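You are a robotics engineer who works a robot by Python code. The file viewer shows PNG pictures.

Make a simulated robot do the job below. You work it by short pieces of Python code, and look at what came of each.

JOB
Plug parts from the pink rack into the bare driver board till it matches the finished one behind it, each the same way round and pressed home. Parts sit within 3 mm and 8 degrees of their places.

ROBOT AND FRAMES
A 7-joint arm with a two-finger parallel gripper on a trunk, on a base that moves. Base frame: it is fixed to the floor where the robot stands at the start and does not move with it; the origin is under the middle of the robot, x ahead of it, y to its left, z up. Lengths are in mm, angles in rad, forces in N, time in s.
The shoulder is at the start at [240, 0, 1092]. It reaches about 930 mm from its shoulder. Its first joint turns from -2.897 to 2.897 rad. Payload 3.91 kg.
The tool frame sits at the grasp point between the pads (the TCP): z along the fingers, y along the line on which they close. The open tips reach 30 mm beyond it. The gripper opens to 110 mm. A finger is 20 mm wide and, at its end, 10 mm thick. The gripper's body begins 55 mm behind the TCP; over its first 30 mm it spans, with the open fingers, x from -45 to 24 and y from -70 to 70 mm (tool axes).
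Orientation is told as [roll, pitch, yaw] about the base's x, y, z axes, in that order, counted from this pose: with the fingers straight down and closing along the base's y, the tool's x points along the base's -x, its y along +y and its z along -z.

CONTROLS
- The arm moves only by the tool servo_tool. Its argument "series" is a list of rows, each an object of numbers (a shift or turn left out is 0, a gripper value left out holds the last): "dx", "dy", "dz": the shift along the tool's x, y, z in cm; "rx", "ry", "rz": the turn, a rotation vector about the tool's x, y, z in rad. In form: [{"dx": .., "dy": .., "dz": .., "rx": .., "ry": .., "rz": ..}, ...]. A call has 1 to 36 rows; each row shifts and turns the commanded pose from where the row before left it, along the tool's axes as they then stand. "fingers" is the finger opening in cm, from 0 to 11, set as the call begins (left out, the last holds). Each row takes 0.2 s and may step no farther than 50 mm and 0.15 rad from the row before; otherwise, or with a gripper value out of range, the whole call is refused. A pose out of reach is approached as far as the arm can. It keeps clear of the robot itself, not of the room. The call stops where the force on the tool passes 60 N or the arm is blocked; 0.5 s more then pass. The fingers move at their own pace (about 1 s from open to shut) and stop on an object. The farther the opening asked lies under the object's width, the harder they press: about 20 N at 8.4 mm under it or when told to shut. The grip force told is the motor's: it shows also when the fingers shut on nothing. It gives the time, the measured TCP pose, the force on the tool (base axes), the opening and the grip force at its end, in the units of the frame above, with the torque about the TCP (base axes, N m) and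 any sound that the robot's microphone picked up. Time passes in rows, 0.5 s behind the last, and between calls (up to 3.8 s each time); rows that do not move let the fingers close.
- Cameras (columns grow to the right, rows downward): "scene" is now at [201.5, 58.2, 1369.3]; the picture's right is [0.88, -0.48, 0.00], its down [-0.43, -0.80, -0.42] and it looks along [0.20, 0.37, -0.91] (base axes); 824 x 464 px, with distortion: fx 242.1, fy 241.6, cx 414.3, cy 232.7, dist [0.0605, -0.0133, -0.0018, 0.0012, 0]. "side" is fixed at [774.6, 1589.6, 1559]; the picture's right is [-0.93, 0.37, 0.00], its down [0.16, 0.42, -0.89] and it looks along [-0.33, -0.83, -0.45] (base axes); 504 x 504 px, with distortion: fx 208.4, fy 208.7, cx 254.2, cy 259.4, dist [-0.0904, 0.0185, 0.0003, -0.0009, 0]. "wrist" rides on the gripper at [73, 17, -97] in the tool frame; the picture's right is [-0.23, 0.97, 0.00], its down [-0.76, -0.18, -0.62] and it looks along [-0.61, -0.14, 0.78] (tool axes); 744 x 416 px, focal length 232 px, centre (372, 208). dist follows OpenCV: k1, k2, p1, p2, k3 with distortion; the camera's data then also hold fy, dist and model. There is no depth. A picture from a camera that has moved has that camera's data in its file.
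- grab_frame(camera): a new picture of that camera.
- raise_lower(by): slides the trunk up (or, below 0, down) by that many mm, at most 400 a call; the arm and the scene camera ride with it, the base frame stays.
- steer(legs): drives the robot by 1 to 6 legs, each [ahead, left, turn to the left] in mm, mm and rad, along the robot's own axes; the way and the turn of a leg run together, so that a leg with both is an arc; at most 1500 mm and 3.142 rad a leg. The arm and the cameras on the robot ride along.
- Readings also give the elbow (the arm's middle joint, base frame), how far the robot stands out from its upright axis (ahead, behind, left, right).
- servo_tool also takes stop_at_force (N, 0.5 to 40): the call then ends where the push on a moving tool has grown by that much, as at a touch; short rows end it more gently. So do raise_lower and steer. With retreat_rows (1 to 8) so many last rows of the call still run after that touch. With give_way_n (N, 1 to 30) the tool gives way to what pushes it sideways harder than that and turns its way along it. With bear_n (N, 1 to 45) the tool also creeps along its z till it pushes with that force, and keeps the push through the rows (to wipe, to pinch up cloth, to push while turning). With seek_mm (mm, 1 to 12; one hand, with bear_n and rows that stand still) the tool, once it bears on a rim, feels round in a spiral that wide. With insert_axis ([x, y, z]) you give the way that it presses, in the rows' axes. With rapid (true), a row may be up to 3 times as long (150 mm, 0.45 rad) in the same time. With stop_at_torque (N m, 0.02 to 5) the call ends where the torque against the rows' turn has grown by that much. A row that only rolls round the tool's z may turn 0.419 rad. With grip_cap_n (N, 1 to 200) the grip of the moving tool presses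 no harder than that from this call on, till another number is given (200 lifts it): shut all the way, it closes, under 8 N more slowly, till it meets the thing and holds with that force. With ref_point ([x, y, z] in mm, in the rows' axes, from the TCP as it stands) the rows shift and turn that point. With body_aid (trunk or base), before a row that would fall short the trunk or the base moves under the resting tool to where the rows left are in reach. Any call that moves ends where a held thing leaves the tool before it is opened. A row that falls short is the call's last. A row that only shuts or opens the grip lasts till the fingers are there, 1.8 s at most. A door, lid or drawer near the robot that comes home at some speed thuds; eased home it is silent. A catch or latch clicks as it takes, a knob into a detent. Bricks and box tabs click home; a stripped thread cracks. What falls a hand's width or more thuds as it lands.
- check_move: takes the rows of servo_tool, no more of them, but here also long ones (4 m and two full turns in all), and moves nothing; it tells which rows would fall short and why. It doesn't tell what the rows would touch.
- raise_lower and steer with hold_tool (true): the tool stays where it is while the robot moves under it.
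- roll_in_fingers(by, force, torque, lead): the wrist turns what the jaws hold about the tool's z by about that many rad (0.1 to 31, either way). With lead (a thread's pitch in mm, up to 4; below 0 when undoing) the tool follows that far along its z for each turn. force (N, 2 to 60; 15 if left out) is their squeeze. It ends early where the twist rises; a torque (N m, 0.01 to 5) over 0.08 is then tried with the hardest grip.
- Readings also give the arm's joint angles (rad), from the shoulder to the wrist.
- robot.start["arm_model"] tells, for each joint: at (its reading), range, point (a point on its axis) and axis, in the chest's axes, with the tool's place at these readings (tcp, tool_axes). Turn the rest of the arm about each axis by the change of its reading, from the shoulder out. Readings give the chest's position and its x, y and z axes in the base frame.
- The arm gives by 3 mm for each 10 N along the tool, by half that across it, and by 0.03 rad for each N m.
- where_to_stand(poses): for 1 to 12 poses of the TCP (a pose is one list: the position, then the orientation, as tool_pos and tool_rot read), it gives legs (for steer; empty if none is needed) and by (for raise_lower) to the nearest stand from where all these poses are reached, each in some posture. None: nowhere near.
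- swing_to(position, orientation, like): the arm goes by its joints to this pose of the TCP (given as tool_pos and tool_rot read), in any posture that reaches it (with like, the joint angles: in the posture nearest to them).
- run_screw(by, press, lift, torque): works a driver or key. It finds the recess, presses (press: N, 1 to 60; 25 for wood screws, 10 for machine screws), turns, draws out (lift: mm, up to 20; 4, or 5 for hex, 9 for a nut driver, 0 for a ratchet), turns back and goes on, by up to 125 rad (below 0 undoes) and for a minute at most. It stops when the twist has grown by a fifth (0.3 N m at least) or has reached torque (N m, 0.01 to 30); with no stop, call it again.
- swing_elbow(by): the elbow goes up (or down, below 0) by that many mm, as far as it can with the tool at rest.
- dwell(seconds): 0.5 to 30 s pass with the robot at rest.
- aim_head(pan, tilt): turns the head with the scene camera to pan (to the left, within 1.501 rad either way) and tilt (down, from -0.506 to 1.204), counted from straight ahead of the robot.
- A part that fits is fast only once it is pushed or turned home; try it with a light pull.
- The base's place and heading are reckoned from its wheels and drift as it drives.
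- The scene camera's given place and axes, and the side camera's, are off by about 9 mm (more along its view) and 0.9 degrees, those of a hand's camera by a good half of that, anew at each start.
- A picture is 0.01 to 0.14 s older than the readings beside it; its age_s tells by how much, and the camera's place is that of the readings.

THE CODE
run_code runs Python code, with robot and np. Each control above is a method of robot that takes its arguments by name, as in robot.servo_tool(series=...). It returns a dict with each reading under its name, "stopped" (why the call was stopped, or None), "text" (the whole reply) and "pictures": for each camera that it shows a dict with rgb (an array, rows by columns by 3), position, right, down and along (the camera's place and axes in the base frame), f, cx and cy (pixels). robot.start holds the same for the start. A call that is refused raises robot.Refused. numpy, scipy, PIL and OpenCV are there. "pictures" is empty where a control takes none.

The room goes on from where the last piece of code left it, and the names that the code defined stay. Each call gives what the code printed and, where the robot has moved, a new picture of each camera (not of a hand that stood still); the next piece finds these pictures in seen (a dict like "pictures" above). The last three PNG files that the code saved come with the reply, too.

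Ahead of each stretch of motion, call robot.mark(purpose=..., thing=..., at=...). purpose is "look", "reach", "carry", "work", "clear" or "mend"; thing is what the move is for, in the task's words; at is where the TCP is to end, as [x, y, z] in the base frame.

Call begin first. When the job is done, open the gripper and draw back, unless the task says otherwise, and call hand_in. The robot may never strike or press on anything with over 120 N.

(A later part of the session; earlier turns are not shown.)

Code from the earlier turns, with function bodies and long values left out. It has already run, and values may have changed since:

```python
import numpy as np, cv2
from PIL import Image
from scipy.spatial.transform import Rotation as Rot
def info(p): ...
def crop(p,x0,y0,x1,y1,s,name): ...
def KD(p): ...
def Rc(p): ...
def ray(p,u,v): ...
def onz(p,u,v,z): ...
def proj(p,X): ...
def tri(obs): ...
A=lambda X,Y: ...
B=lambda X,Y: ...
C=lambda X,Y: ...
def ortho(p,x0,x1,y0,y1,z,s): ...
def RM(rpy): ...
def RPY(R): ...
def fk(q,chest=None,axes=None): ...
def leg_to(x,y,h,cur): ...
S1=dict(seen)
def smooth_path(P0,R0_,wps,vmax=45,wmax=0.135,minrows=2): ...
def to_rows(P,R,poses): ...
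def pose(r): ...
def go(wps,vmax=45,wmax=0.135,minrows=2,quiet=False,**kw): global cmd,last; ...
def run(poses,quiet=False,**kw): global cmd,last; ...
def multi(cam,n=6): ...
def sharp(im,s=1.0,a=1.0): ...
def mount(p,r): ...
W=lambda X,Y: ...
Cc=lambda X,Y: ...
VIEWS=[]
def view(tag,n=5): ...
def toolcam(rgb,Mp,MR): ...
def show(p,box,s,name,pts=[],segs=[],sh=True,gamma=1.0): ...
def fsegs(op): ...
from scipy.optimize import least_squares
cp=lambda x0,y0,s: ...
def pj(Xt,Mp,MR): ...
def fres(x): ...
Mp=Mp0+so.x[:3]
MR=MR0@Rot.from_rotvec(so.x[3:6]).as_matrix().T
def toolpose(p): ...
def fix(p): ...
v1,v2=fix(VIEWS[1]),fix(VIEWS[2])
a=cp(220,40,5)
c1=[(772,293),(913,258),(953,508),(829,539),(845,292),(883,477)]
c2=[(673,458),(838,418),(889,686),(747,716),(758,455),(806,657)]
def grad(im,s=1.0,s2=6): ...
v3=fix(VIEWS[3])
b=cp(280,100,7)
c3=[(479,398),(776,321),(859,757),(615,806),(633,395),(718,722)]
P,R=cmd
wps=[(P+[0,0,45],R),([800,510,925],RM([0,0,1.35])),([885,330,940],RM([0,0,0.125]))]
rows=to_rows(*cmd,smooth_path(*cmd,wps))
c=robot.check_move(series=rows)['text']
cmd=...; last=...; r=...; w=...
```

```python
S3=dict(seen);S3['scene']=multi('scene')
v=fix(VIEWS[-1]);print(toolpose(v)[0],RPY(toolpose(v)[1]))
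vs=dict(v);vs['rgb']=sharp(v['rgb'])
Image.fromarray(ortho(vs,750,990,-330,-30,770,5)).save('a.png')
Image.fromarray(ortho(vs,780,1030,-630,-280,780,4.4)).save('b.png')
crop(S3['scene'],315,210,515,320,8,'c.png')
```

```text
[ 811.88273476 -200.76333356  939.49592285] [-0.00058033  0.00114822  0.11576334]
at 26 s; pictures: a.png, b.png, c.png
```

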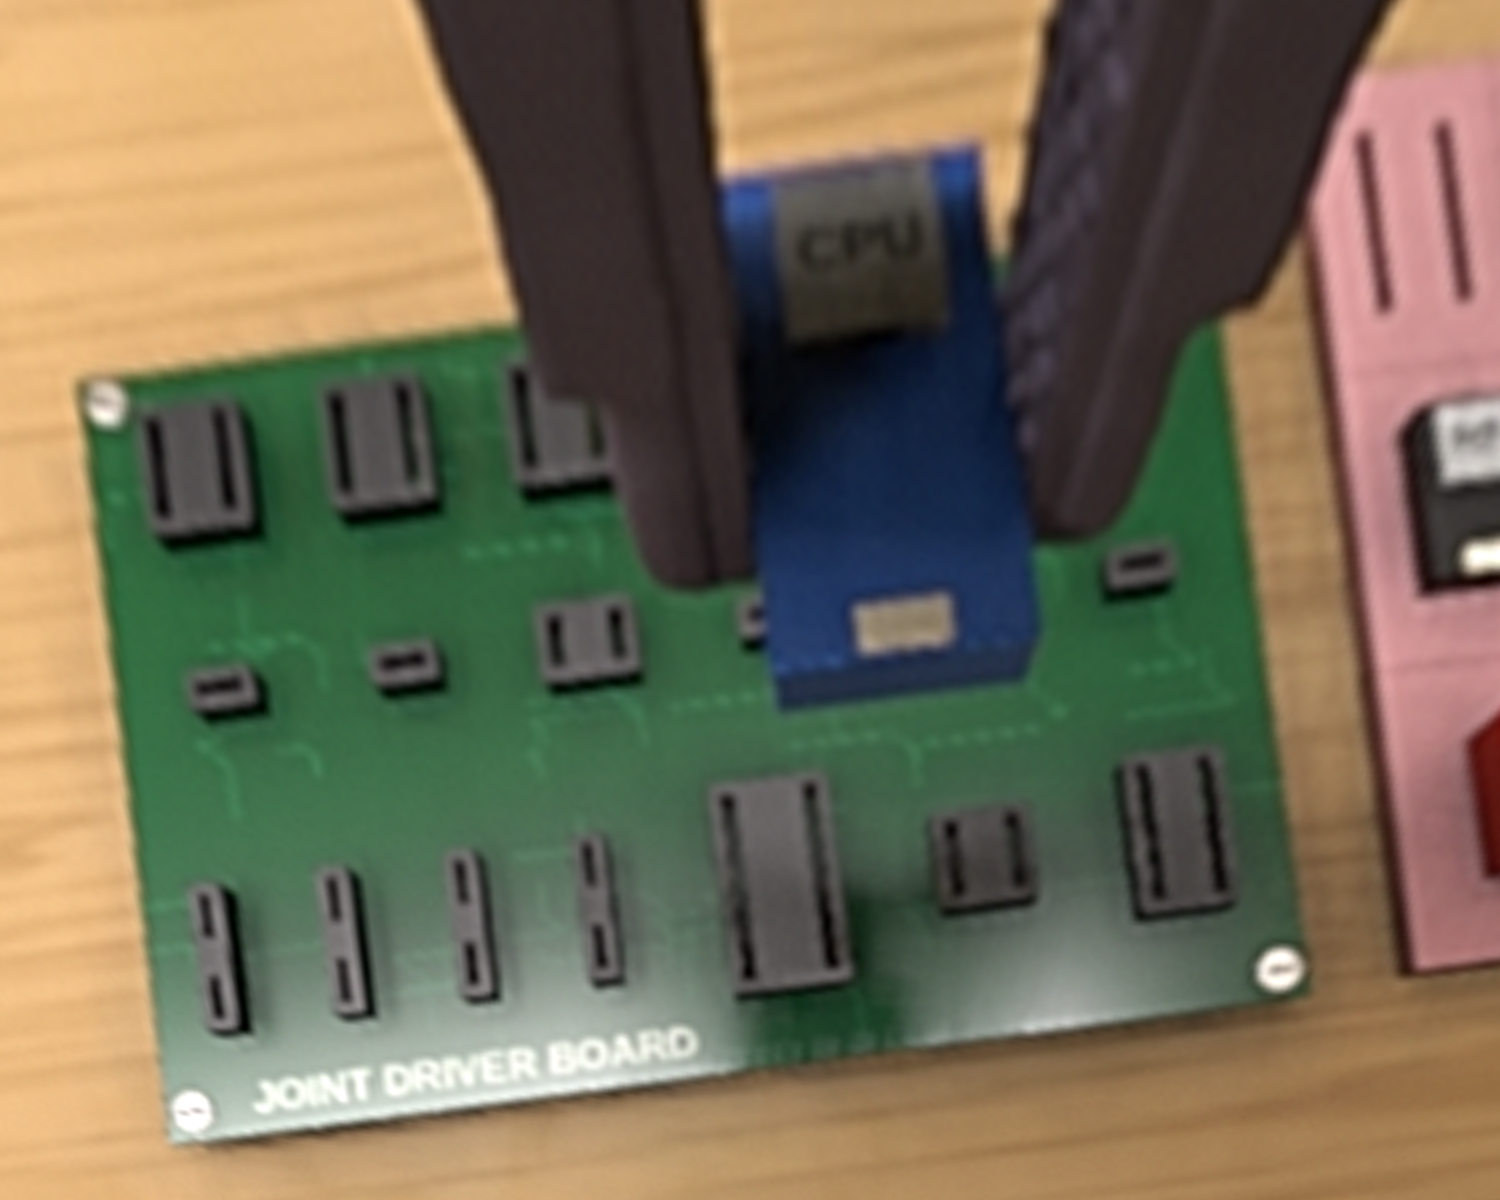

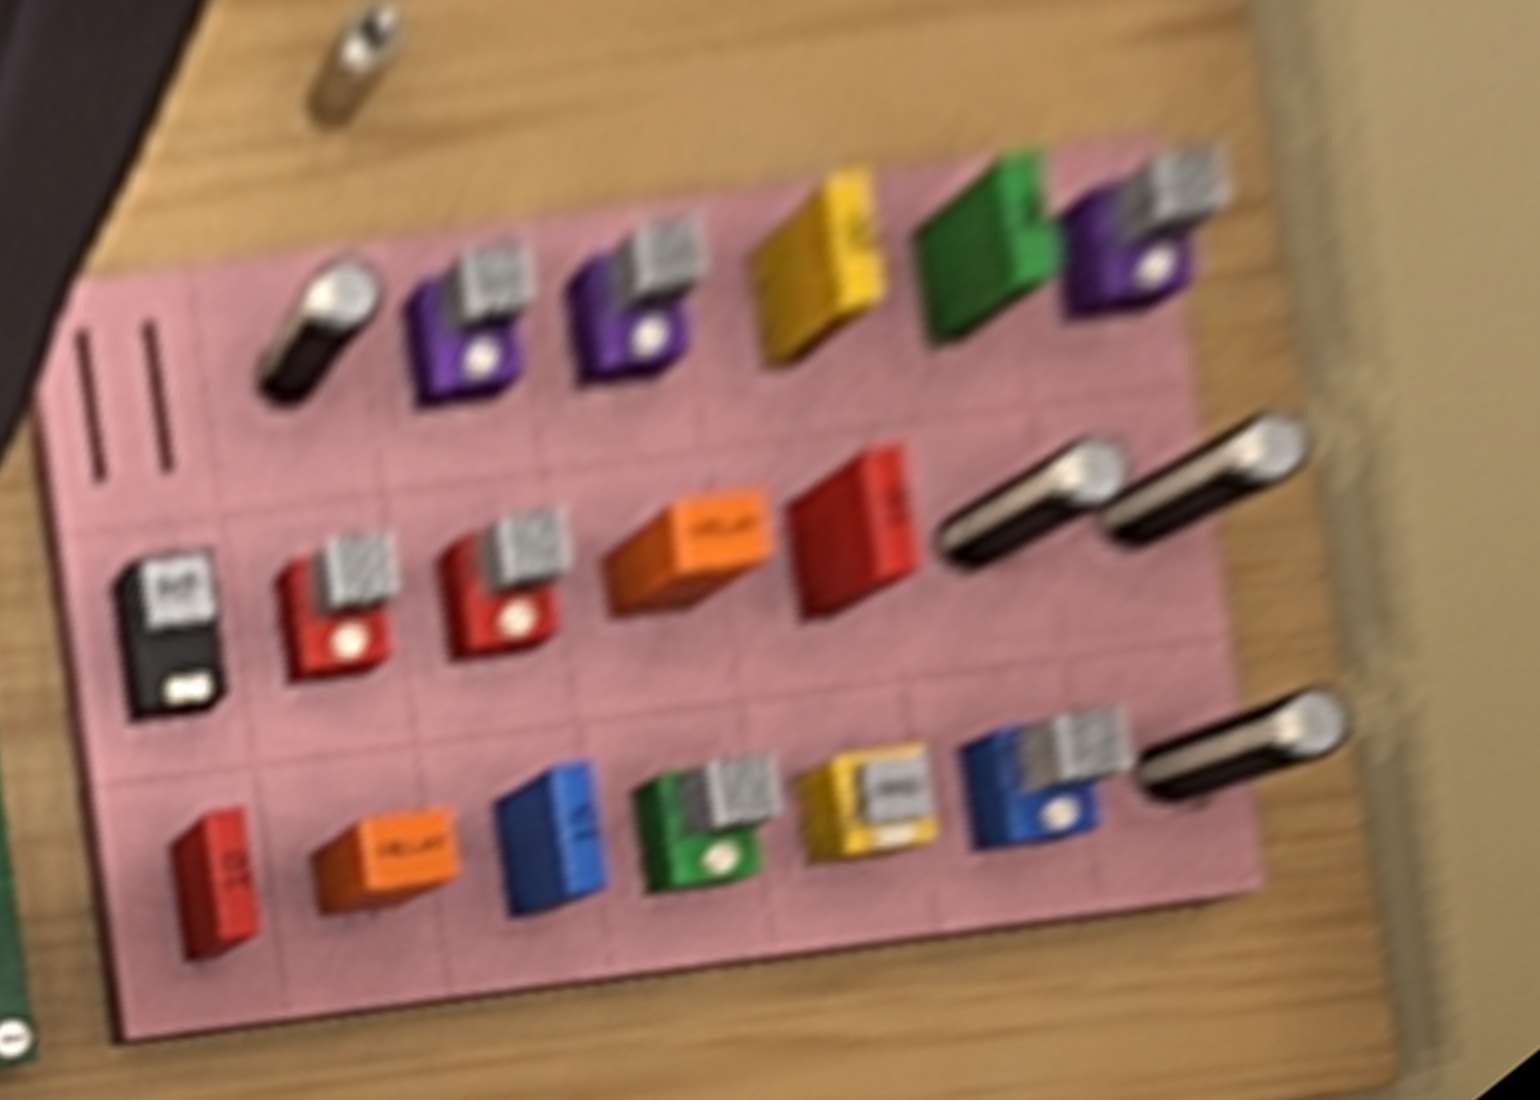

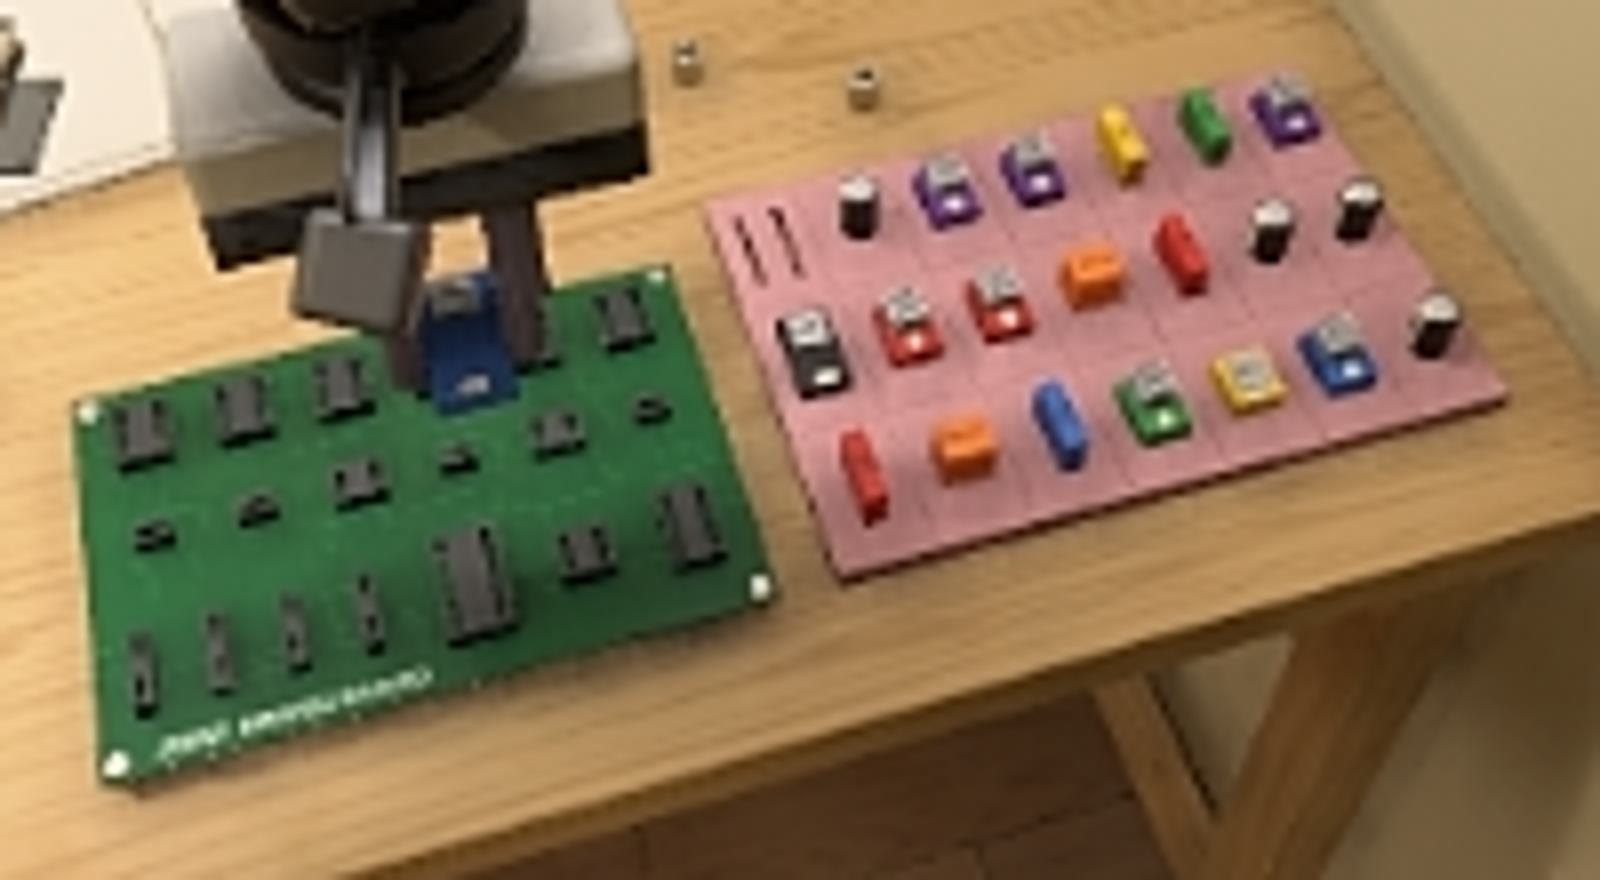

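```python
cmd=toolpose(VIEWS[-1]);print(cmd[0],last['tool_pos'])
robot.mark(purpose="carry", thing="blue CPU module", at=[813.6,-186,850])
r=go([([813.6,-186,850],RM([0,0,0.130]))],vmax=30,quiet=True)
w=view('board_mid');print(toolpose(w)[0],RPY(toolpose(w)[1]))
v=fix(w);vs=dict(v);vs['rgb']=sharp(v['rgb'])
Image.fromarray(ortho(vs,750,990,-330,-30,770,5)).save('a.png')
```

```text
[ 811.96886141 -198.33058823  942.44426221] [811.3, -198.6, 942.9]
rows 5 pos [810.9, -185.4, 848.4] rot [0.002, 0.003, 0.126] err [-2.7  0.6 -1.6] [ 0.0016  0.0032 -0.004 ] F [-0.7, 0.0, -0.7] T [0.02, 0.0, 0.01] open 22.9 19.9 stop None
[ 812.01804408 -184.6275356   849.88428012] [0.0011019  0.00269325 0.12641776]
at 27 s; pictures: scene, wrist, side, a.png
```

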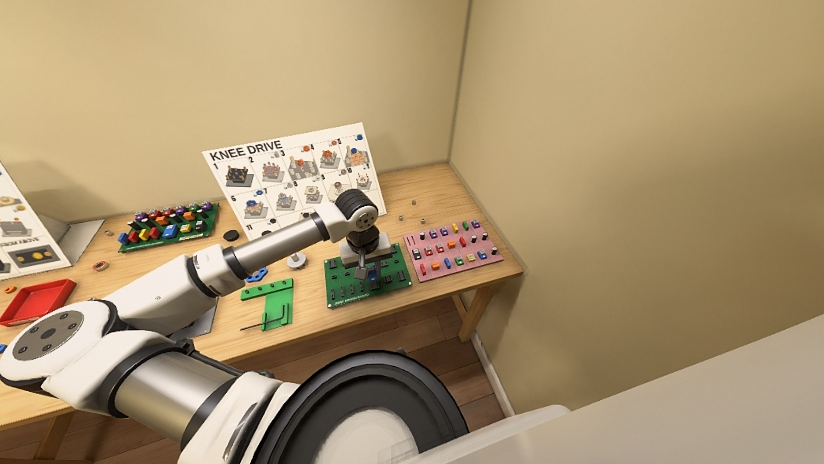

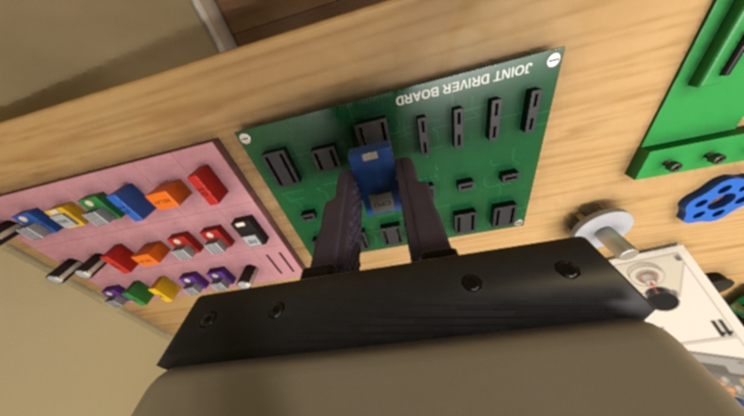

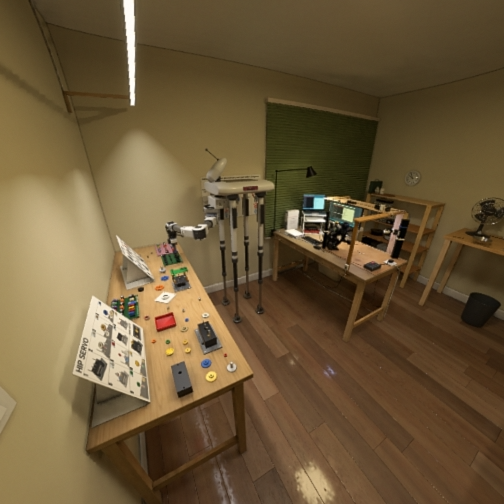

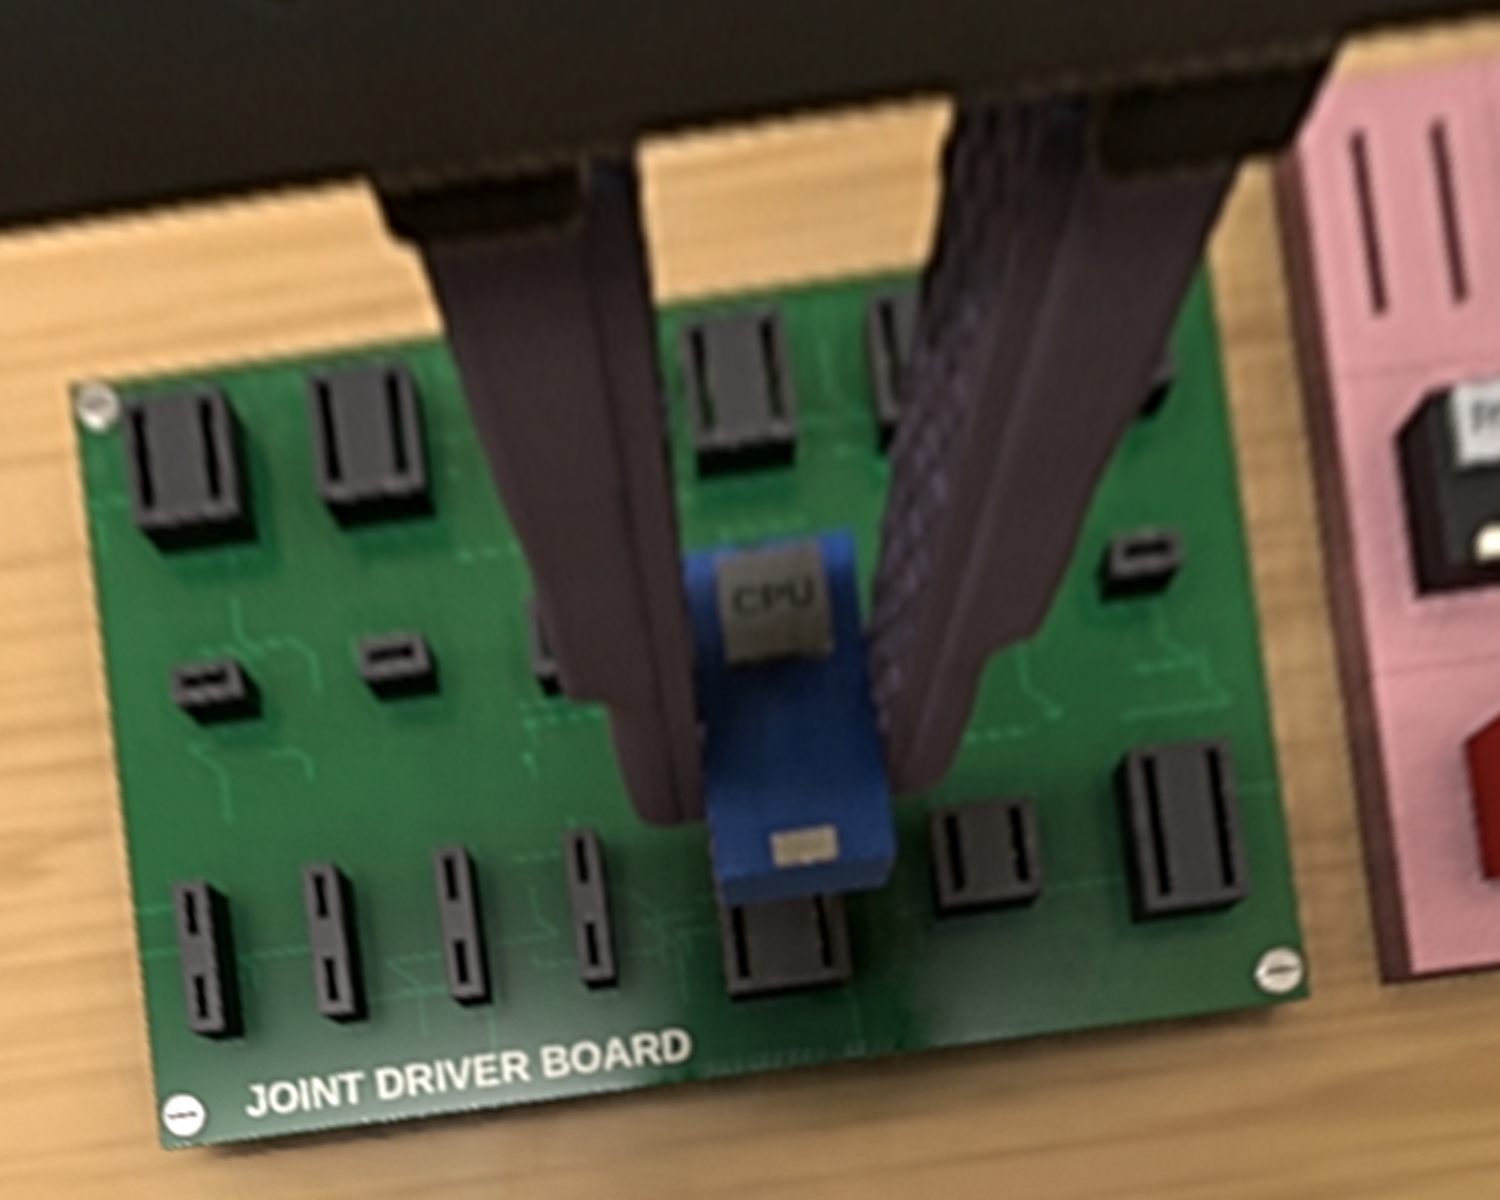

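```python
import time, os
print(os.cpu_count())
tc=toolcam(VIEWS[1]['rgb'],Mp,MR);a=cp(280,140,7)
def onx(p,uv,x):
    o,d=ray(p,*uv);return o+d*(x-o[0])/d[0]
for xy in [(913,118),(1000,100),(1040,135),(1095,268),(1160,267),(1270,480),(1385,720)]: print((onx(tc,a(*xy),9.15)-[0,20.8,0]).round(1))
# board-aligned ortho
def Rz(t): return Rot.from_euler('z',t).as_matrix()
def inframe(p,O,Rf):
    q=dict(p);q['position']=Rf.T@(np.array(p['position'])-O)
    for k in('right','down','along'): q[k]=Rf.T@np.array(p[k])
    return q
BO=np.array([858.,-168.3,772.]);BR=Rz(0.1305)
vh=inframe(fix(VIEWS[5]),BO,BR);vm=inframe(fix(VIEWS[6]),BO,BR);print(VIEWS[5]['tag'],VIEWS[6]['tag'])
def grid(im,x0,x1,y0,y1,s,step=10):
    im=im.copy()
    for x in np.arange(np.ceil(x0/step)*step,x1,step):
        r=int(round((x1-x)*s));cv2.line(im,(0,r),(12,r),(255,255,0),1);cv2.putText(im,str(int(x)),(14,r+4),0,0.4,(255,255,0),1)
    for y in np.arange(np.ceil(y0/step)*step,y1,step):
        c=int(round((y1-y)*s));cv2.line(im,(c,0),(c,12),(255,255,0),1);cv2.putText(im,str(int(y)),(c-10,25),0,0.4,(255,255,0),1)
    return im
def osave(p,box,z,s,name,gam=0.75):
    q=dict(p);q['rgb']=(255*(sharp(p['rgb'])/255.)**gam).astype(np.uint8)
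    im=grid(ortho(q,*box,z,s),*box,s)
    if name: Image.fromarray(im).save(name)
    return im
_=osave(vh,(-85,85,-125,125),6,6,'a.png');_=osave(vm,(-85,85,-125,125),6,6,'b.png')
```

```text
2
[ 9.2  1.1 30.4]
[ 9.2  8.3 30.3]
[ 9.2 10.3 23.1]
[ 9.2 10.3  2.8]
[ 9.2 14.4  1.4]
[  9.2  14.9 -22.3]
[  9.2  14.9 -40.9]
board_high board_mid
at 27 s; pictures: a.png, b.png
```

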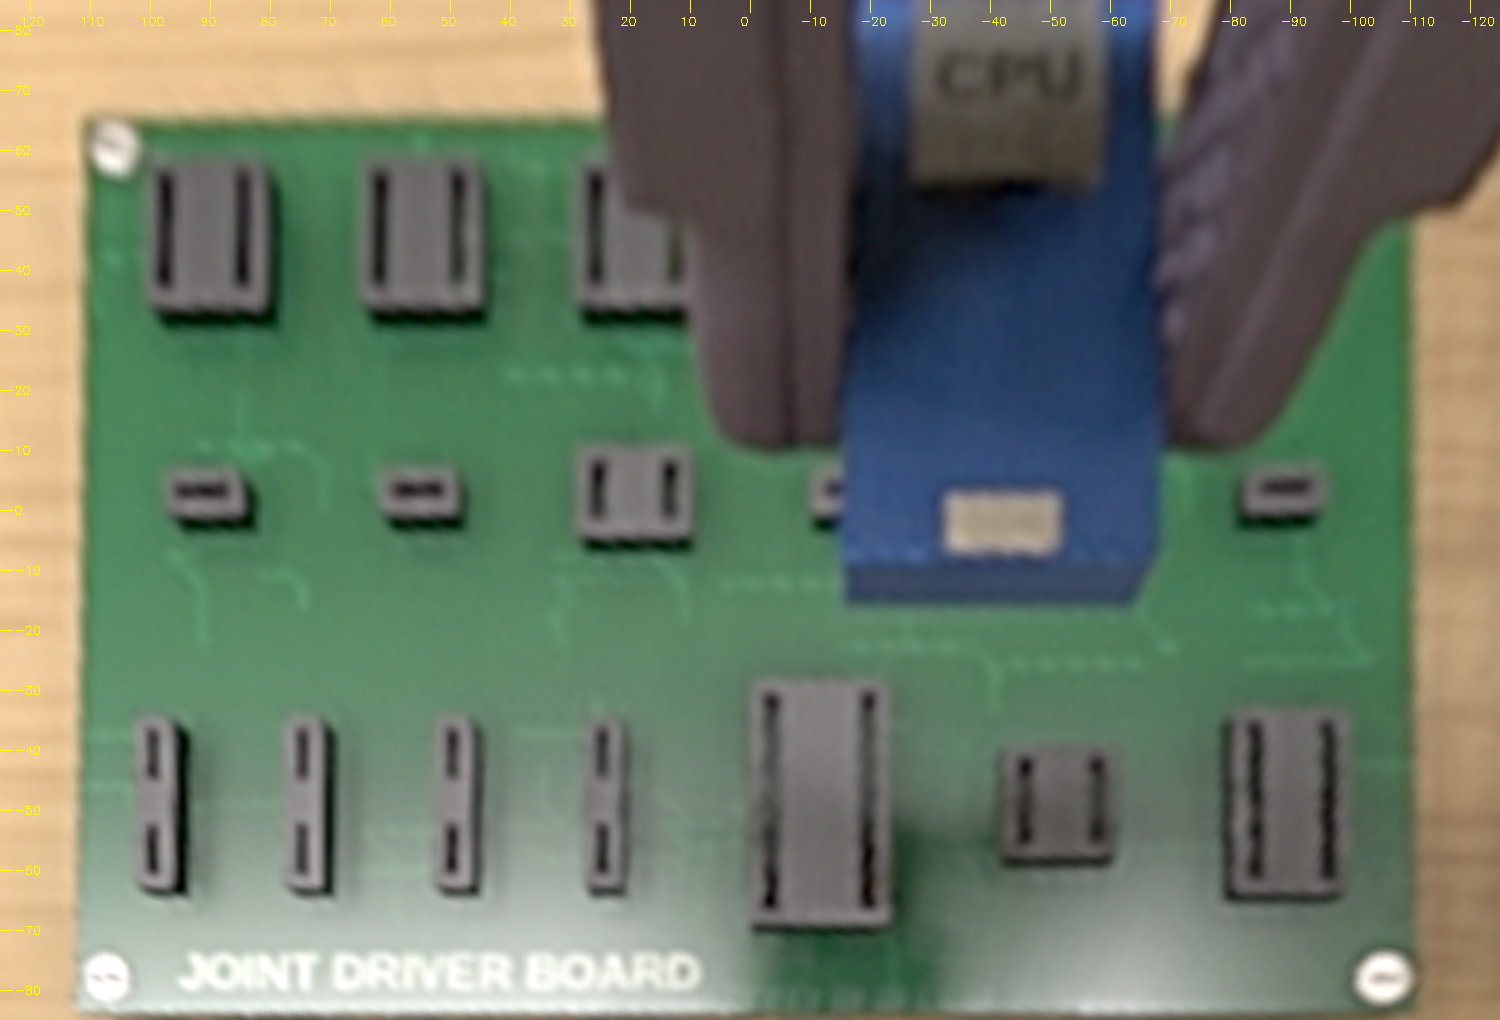

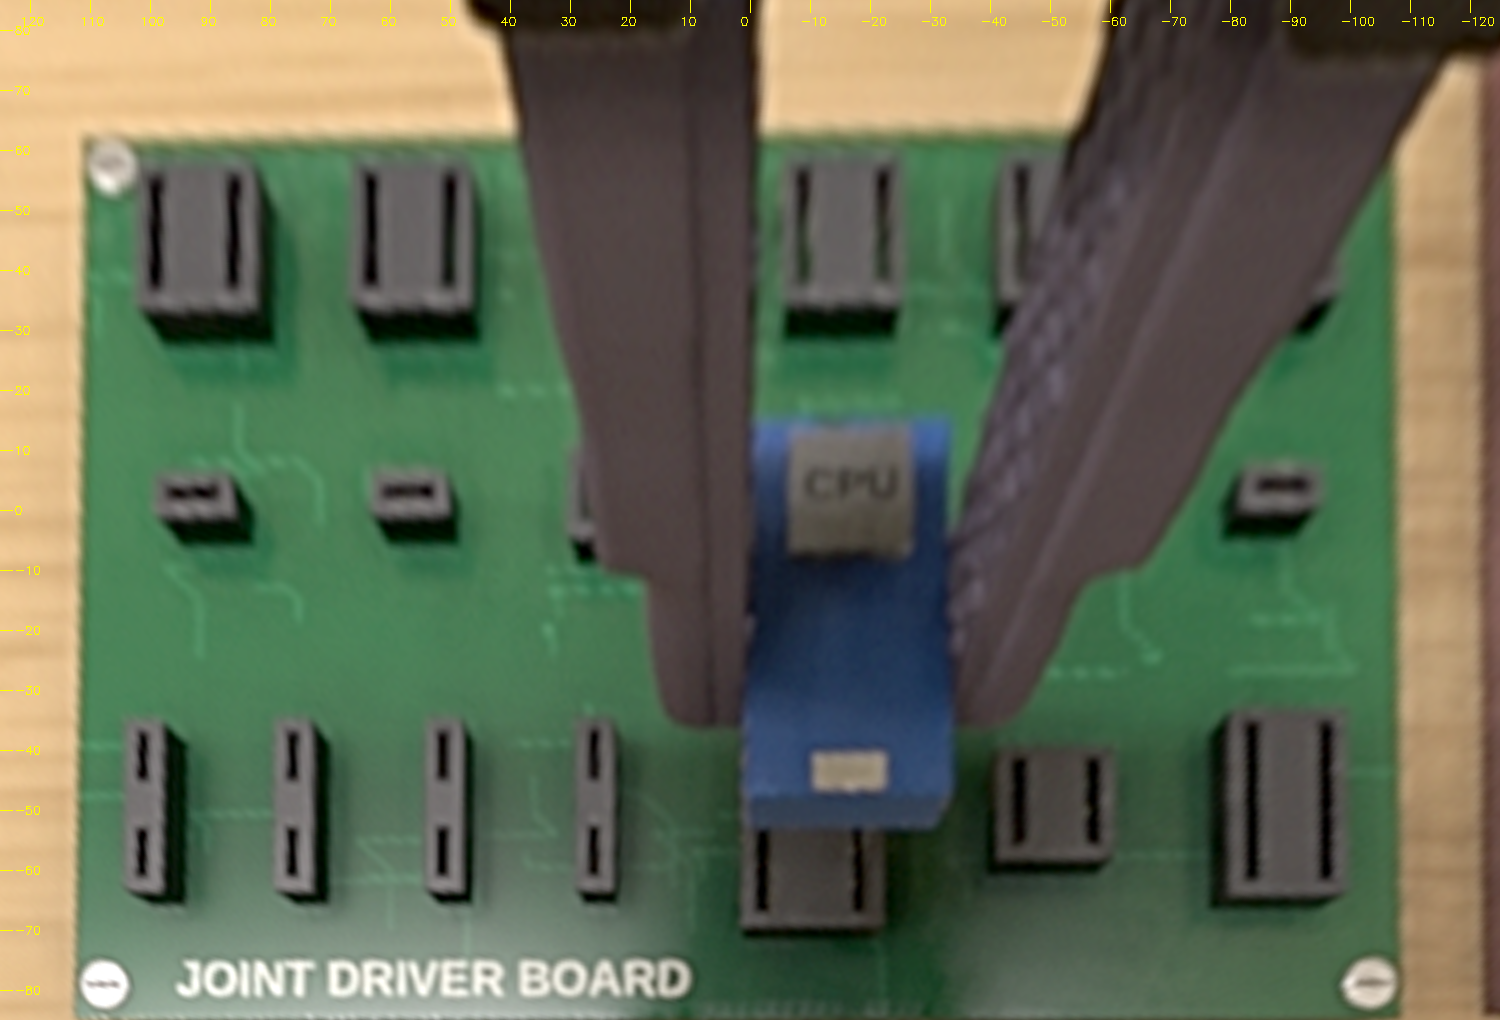

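```python
src=r'''
import numpy as np, cv2
from scipy.spatial.transform import Rotation as Rot
SS=4
def box(x,y,sx,sy,z0,z1,name,dec=(),lay=1,yaw=0.):
    c,s=np.cos(yaw),np.sin(yaw);M=np.array([[c,-s],[s,c]])
    q=np.array([[1,1],[-1,1],[-1,-1],[1,-1]])*.5
    f=lambda dx,dy,a,b:(q*[a,b]+[dx,dy])@M.T+[x,y]
    return dict(xy=f(0,0,sx,sy),z0=z0,z1=z1,name=name,dec=[f(*d) if len(d)==4 else circ(*(M@np.array(d[:2])+[x,y]),d[2]) for d in dec],lay=lay,c=np.array([x,y]),kids=[])
def circ(x,y,r,n=16):
    t=np.arange(n)*2*np.pi/n;return np.c_[x+r*1.006*np.cos(t),y+r*1.006*np.sin(t)]
def cyl(x,y,r,z0,z1,name,dec=(),lay=1):
    b=box(x,y,1,1,z0,z1,name,dec,lay);b['xy']=circ(x,y,r);return b
def faces(b,C,out):
    xy=b['xy'];n=len(xy)
    if b['z1']>b['z0']:
        for i in range(n):
            p,q=xy[i],xy[(i+1)%n];e=q-p
            if e[1]*(C[0]-p[0])-e[0]*(C[1]-p[1])>0:
                out.append((b['name']+'/s%d'%(i if n==4 else i//2),np.array([[p[0],p[1],b['z0']],[q[0],q[1],b['z0']],[q[0],q[1],b['z1']],[p[0],p[1],b['z1']]])))
    out.append((b['name']+'/t',np.c_[xy,np.full(n,b['z1'])]))
    for i,d in enumerate(b['dec']): out.append((b['name']+'/d%d'%i,np.c_[d,np.full(len(d),b['z1'])]))
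    for k in b['kids']: faces(k,C,out)
def clipz(c,zn=15):
    if (c[:,2]>zn).all(): return c
    o=[]
    for i in range(len(c)):
        p,q=c[i],c[(i+1)%len(c)]
        if p[2]>zn:o.append(p)
        if (p[2]>zn)!=(q[2]>zn):o.append(p+(q-p)*(zn-p[2])/(q[2]-p[2]))
    return np.array(o)
def render(prims,C,M,roi,ids):
    x0,y0,x1,y1=roi
    L=np.zeros(((y1-y0)*SS,(x1-x0)*SS),np.uint16);out=[]
    for b in sorted(prims,key=lambda b:(b['lay'],-np.hypot(*(b['c']-C[:2])))): faces(b,C,out)
    for name,P in out:
        c=clipz((P-C)@M.T)
        if len(c)<3: continue
        uv=c[:,:2]/c[:,2:]*232+[372,208]
        uv=(uv-[x0,y0]+.5)*SS-.5
        if uv[:,0].max()<0 or uv[:,1].max()<0 or uv[:,0].min()>L.shape[1] or uv[:,1].min()>L.shape[0]: continue
        i=ids.setdefault(name,len(ids)+1)
        cv2.fillConvexPoly(L,np.round(uv*16).astype(np.int32),int(i),8,4)
    return L
def shade(L,col,sig):
    lut=np.zeros((max(int(L.max())+1,len(col)),3),np.float32);lut[:len(col)]=col;lut[len(col):]=col.mean(0)
    im=cv2.resize(np.take(lut,L,axis=0),None,fx=1/SS,fy=1/SS,interpolation=cv2.INTER_AREA)
    return cv2.GaussianBlur(im,(0,0),sig)
def fitcol(L,I,W,sig,n=8):
    N=int(L.max())+1
    Lr=L[1::2,1::2].ravel();up=lambda a:np.repeat(np.repeat(a,SS//2,0),SS//2,1).ravel()
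    Wb=cv2.GaussianBlur(W,(0,0),sig)
    den=np.bincount(Lr,up(Wb),N)+0.5
    col=np.zeros((N,3),np.float32)+ (I*W[...,None]).sum((0,1))/W.sum();res=I-col[0]
    for it in range(n):
        rb=cv2.GaussianBlur(res*W[...,None],(0,0),sig)
        for k in range(3): col[:,k]+=(1.0 if it==0 else 1.4)*np.bincount(Lr,up(rb[...,k]),N)/den
        col=np.clip(col,0,300)
        res=I-shade(L,col,sig)
    return col
def hp(a,W,s=3.5):
    return a-cv2.GaussianBlur(a*W[...,None],(0,0),s)/(cv2.GaussianBlur(W,(0,0),s)[...,None]+1e-3)
class Prob:
    def __init__(s,rgb,mask,roi,fun,sig=0.85):
        x0,y0,x1,y1=roi;s.roi=roi;s.I=rgb[y0:y1,x0:x1].astype(np.float32);s.W=mask[y0:y1,x0:x1].astype(np.float32);s.fun=fun;s.sig=sig;s.ids={}
    def lab(s,x):
        pr,C,M=s.fun(x);return render(pr,C,M,s.roi,s.ids)
    def normal(s,x,idx,steps,extra=0.,central=True):
        L=s.lab(x);col=fitcol(L,s.I,s.W,s.sig);m=shade(L,col,s.sig);s.m=m;s.L=L
        bl=(lambda a:cv2.GaussianBlur(a*s.W[...,None],(0,0),extra)) if extra else (lambda a:a)
        hs=3.5+2*extra
        r=bl(hp(s.I-m,s.W,hs));J=[]
        for i in idx:
            xp=x.copy();xp[i]+=steps[i];d=shade(s.lab(xp),col,s.sig)
            if central:
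                xp[i]-=2*steps[i];d=(d-shade(s.lab(xp),col,s.sig))/2
            else: d=d-m
            J.append(bl(hp(d,s.W,hs))/steps[i])
        J=np.stack(J,-1);e=(np.abs(J)*steps[idx]).sum((2,3))>0.5;e&=s.W>0
        rr=r[e];rn=np.linalg.norm(rr,axis=1);w=1/(1+(rn/14)**2)
        Je=J[e];Jw=(Je*w[:,None,None]).reshape(-1,len(idx));Je=Je.reshape(-1,len(idx))
        s.rms=float(np.sqrt((rn**2).mean()/3));k=1/(15.**2*3)
        return k*Jw.T.astype(float)@Je,k*Jw.T.astype(float)@rr.ravel()
'''
open('/workdir/eng.py','w').write(src);exec(src)
def handmask(op,held=None,Mp_=None,MR_=None):
    Mp_=Mp if Mp_ is None else Mp_;MR_=MR if MR_ is None else MR_
    m=np.ones((416,744),np.uint8)
    cv2.fillPoly(m,[np.array([[0,416],[0,330],[195,280],[590,232],[744,215],[744,416]],np.int32)],0)
    B=[]
    for s in(-1,1):
        y=s*(op/2+0.5)
        B+=[(-10,10,y,y+s*10.5,0,30.5),(-10,10,y,y+s*15,-50,3),(-14,14,y,y+s*20,-55,-38)]
    if held: B+=held
    for b in B:
        c=np.array([[b[i],b[2+j],b[4+k]] for i in(0,1) for j in(0,1) for k in(0,1)])
        cv2.fillConvexPoly(m,cv2.convexHull(np.round(pj(c,Mp_,MR_)).astype(np.int32)),0)
    m[:3]=0;m[:,:3]=0;m[:,-3:]=0
    return cv2.erode(m,np.ones((7,7),np.uint8))
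G=dict(xb=55.,xm=12.2,xf=-39.8,y0=0.,pit=35.6,f1=99.,fp=24.9,ycpu=-11.8,yimu=-51.8,yrf=-90.,h=7.,bw=226.,bd=151.,bx=0.,by=0.,sx=70.,sy=107.5,sr=4.5,sh=1.5,sw=2.,
 dL=25.,dW=20.,dS=6.5,dl=20.,cL=8.,cW=13.,cl=9.,rL=16.,rW=19.,rS=6.,rl=10.,fL=29.,fW=7.,fS=8.7,fl=9.,uL=41.,uW=23.,uS=8.2,ul=36.,iL=19.,iW=19.,iS=6.2,il=15.,qL=31.,qW=19.,qS=6.2,ql=27.)
def sockets(G):
    S={}
    for i in range(6):
        y=G['y0']+(2.5-i)*G['pit'];S['B%d'%(i+1)]=(G['xb'],y,'d');S['M%d'%(i+1)]=(G['xm'],y,'r' if i in(2,4) else 'c')
    for i in range(4): S['F%d'%(i+1)]=(G['xf'],G['f1']-i*G['fp'],'f')
    S['F5']=(G['xf'],G['ycpu'],'u');S['F6']=(G['xf'],G['yimu'],'i');S['F7']=(G['xf'],G['yrf'],'q')
    return S
def slots(G,t):
    if t=='c': return [(0,0,G['sw'],G['cl'])]
    if t=='f': return [(s*G['fS'],0,G['fl'],G['sw']) for s in(-1,1)]
    return [(0,s*G[t+'S'],G[t+'l'],G['sw']) for s in(-1,1)]
def boardprims(G):
    h=G['h'];P=[box(G['bx'],G['by'],G['bd'],G['bw'],-h-1.6,-h,'board',lay=0)]
    for a in(-1,1):
        for b in(-1,1): P.append(cyl(G['bx']+a*G['sx'],G['by']+b*G['sy'],G['sr'],-h,-h+G['sh'],'scr%d%d'%(a,b)))
    for n,(x,y,t) in sockets(G).items(): P.append(box(x,y,G[t+'L'],G[t+'W'],-h,0,'k'+n,slots(G,t)))
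    return P
def campose(C0,M0,d,piv):
    Rd=Rot.from_rotvec(d[3:6]).as_matrix();return piv+Rd@(C0-piv)+d[:3],M0@Rd.T
BO=np.array([858.,-168.3,780.])+BR@[-9.3,1.2,0]
CPUH=[(-23,23,-12.5,12.5,18,31)]
def overlay(pb,s=3):
    a=np.clip(pb.I,0,255)*(0.5+0.5*pb.W[...,None]);a=cv2.resize((255*(a/255)**0.7).astype(np.uint8),None,fx=SS,fy=SS,interpolation=cv2.INTER_CUBIC)
    e=(pb.L!=np.roll(pb.L,1,0))|(pb.L!=np.roll(pb.L,1,1));a[e]=(0.5*a[e]+0.5*np.array([255,255,0])).astype(np.uint8)
    return a[::-1,::-1]
def mk(view,G,mask,roi):
    q=inframe(fix(view),BO,BR);C0=q['position'];M0=Rc(q)
    return Prob(view['rgb'],mask,roi,lambda x:(boardprims(G),*campose(C0,M0,x,np.zeros(3))))
st=np.array([.3,.3,.5,.004,.004,.003])
pb=mk(VIEWS[6],G,handmask(22.9,CPUH),(225,35,575,260));x=np.zeros(6);t=time.time()
for ex in (1.5,1,0,0):
    H,g=pb.normal(x,np.arange(6),st,ex);Pm=np.diag(1/np.array([2,2,2,.01,.01,.01])**2);x+=np.linalg.solve(H+Pm,g-Pm@x);print(x.round(4),pb.rms,time.time()-t)
pb.L=pb.lab(x);Image.fromarray(overlay(pb)).save('a.png')
```

```text
[ 0.2228 -0.0762  0.1376 -0.0027  0.0015 -0.0016] 12.843610763549805 0.39592504501342773
[ 0.3939 -0.1649  0.113  -0.0026  0.0024 -0.0022] 12.128793716430664 0.6822195053100586
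[ 0.4395 -0.2983  0.095  -0.0013  0.0026 -0.0025] 11.810704231262207 0.8869545459747314
[ 4.800e-01 -3.969e-01  8.780e-02 -3.000e-04  2.800e-03 -2.800e-03] 11.698370933532715 1.091874599456787
at 27 s; pictures: a.png
```

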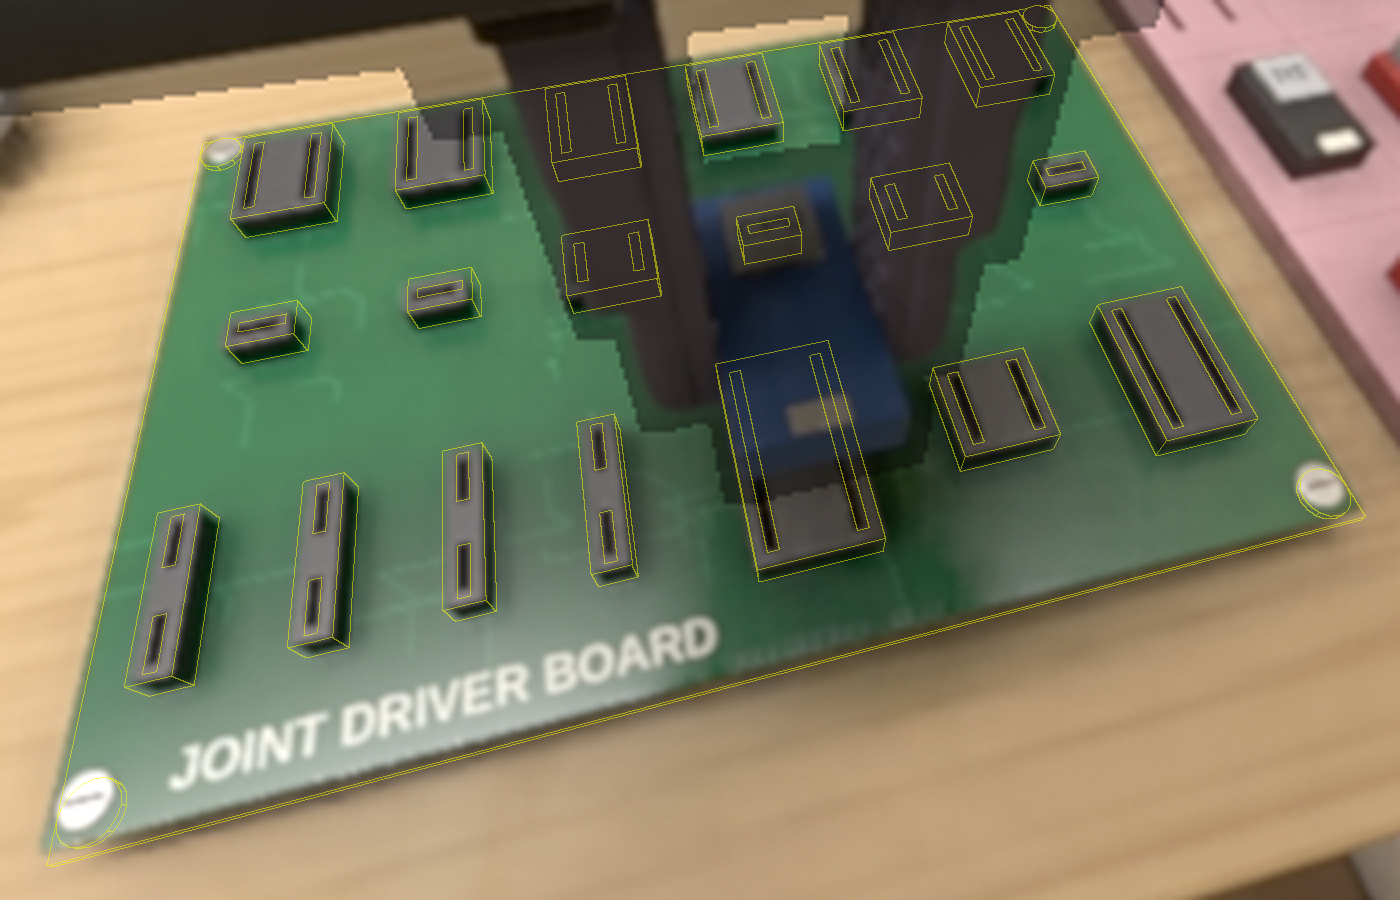

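```python
def bundle(items,G,keys,primfun,iters=(1.0,0.5,0,0,0,0),prior=1.5,O=None,Rf=None,X0=None):
    """items: (view,mask,roi); returns G, camera poses in the object's frame"""
    n=len(keys);g0=np.array([G[k] for k in keys]);g=g0.copy();pbs=[];cams=[]
    for it in items:
        view,mask,roi=it[:3];pf=it[3] if len(it)>3 else primfun
        if X0 is not None: C0,M0=X0[len(pbs)]
        else: q=inframe(fix(view),O,Rf);C0=q['position'];M0=Rc(q)
        cams.append((C0,M0))
        pbs.append(Prob(view['rgb'],mask,roi,lambda x,C0=C0,M0=M0,pf=pf:(pf({**G,**dict(zip(keys,x[6:]))}),*campose(C0,M0,x[:6],np.zeros(3)))))
    D=np.zeros((len(items),6));stp=np.r_[st,np.full(n,0.35)]
    for ex in iters:
        N=6*len(items)+n;H=np.zeros((N,N));b=np.zeros(N)
        for j,pb in enumerate(pbs):
            h,gg=pb.normal(np.r_[D[j],g],np.arange(6+n),stp,ex);ii=np.r_[6*j+np.arange(6),6*len(items)+np.arange(n)]
            H[np.ix_(ii,ii)]+=h;b[ii]+=gg
        pw=np.r_[np.tile(1/np.array([5,5,5,.02,.02,.02])**2,len(items)),np.full(n,1/prior**2)]
        d=np.linalg.solve(H+np.diag(pw),b-pw*np.r_[D.ravel(),g-g0])*1.3
        D+=d[:6*len(items)].reshape(-1,6);g+=d[6*len(items):]
        print(ex,[round(p.rms,1) for p in pbs],np.abs(d[6*len(items):]).max().round(2) if n else '')
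    for j,pb in enumerate(pbs): pb.L=pb.lab(np.r_[D[j],g])
    return {**G,**dict(zip(keys,g))},[campose(*cams[j],D[j],np.zeros(3)) for j in range(len(items))],pbs,D
S1w=dict(S1['wrist'])
items=[(VIEWS[5],handmask(22.9,CPUH),(275,28,525,215)),(VIEWS[6],handmask(22.9,CPUH),(225,35,575,260)),(S1w,handmask(110),(190,72,375,208))]
X0=[]
for it in items:
    q=inframe(fix(it[0]),BO,BR);X0.append((q['position'],Rc(q)))
# the earlier picture was taken before the second drive: start it from the screws
obj=np.array([[-70,107.5,-5.5],[-70,-107.5,-5.5],[70,107.5,-5.5],[70,-107.5,-5.5]],float);uv=np.array([[335.5,86],[203,122],[360.5,171.5],[252.5,194]],float)
f=lambda d:np.r_[(pj(obj,*campose(*X0[2],d,np.zeros(3)))-uv).ravel()/.5,d[3:]/.005]
d=least_squares(f,np.zeros(6)).x;print(d.round(3));X0[2]=campose(*X0[2],d,np.zeros(3))
keys=[k for k in G if k not in('xm','y0','pit')]
t=time.time();G,cams,pbs,D=bundle(items,G,keys,boardprims,X0=X0,iters=(1.5,1,0.5,0,0,0,0,0));print(time.time()-t)
print({k:round(float(v),2) for k,v in G.items()});print(D.round(4))
Image.fromarray(overlay(pbs[1])).save('a.png')
```

```text
[-2.617e+00 -3.600e-02 -3.729e+00  0.000e+00 -0.000e+00 -1.000e-03]
1.5 [13.4, 12.7, 13.5] 4.83
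1 [12.8, 11.7, 13.8] 2.32
0.5 [12.3, 11.1, 14.0] 4.54
0 [11.2, 10.1, 12.7] 1.68
0 [11.0, 9.9, 12.6] 1.06
0 [10.9, 9.7, 12.6] 1.05
0 [10.9, 9.5, 12.6] 0.51
0 [10.8, 9.5, 12.5] 0.78
24.807174682617188
{'xb': 59.36, 'xm': 12.2, 'xf': -38.09, 'y0': 0.0, 'pit': 35.6, 'f1': 98.57, 'fp': 25.13, 'ycpu': -12.79, 'yimu': -52.66, 'yrf': -91.15, 'h': 4.09, 'bw': 224.42, 'bd': 154.15, 'bx': 2.44, 'by': 0.12, 'sx': 69.74, 'sy': 106.57, 'sr': 3.91, 'sh': 1.59, 'sw': 1.4, 'dL': 30.65, 'dW': 20.53, 'dS': 7.05, 'dl': 17.97, 'cL': 6.21, 'cW': 12.07, 'cl': 12.39, 'rL': 13.37, 'rW': 18.78, 'rS': 5.61, 'rl': 10.95, 'fL': 28.72, 'fW': 7.55, 'fS': 8.01, 'fl': 8.2, 'uL': 42.17, 'uW': 21.74, 'uS': 7.85, 'ul': 35.33, 'iL': 19.7, 'iW': 19.57, 'iS': 5.72, 'il': 14.0, 'qL': 31.5, 'qW': 21.06, 'qS': 5.94, 'ql': 25.66}
[[ 1.6498e+00 -6.4600e-02  1.1138e+00  1.4600e-02 -3.2000e-03  1.7000e-03]
 [ 2.1138e+00 -1.5132e+00  1.4194e+00  1.2300e-02 -1.3000e-02  2.1000e-03]
 [ 3.2455e+00 -2.3100e-01  1.9147e+00  2.0100e-02  4.2000e-03  3.3000e-03]]
at 27 s; pictures: a.png
```

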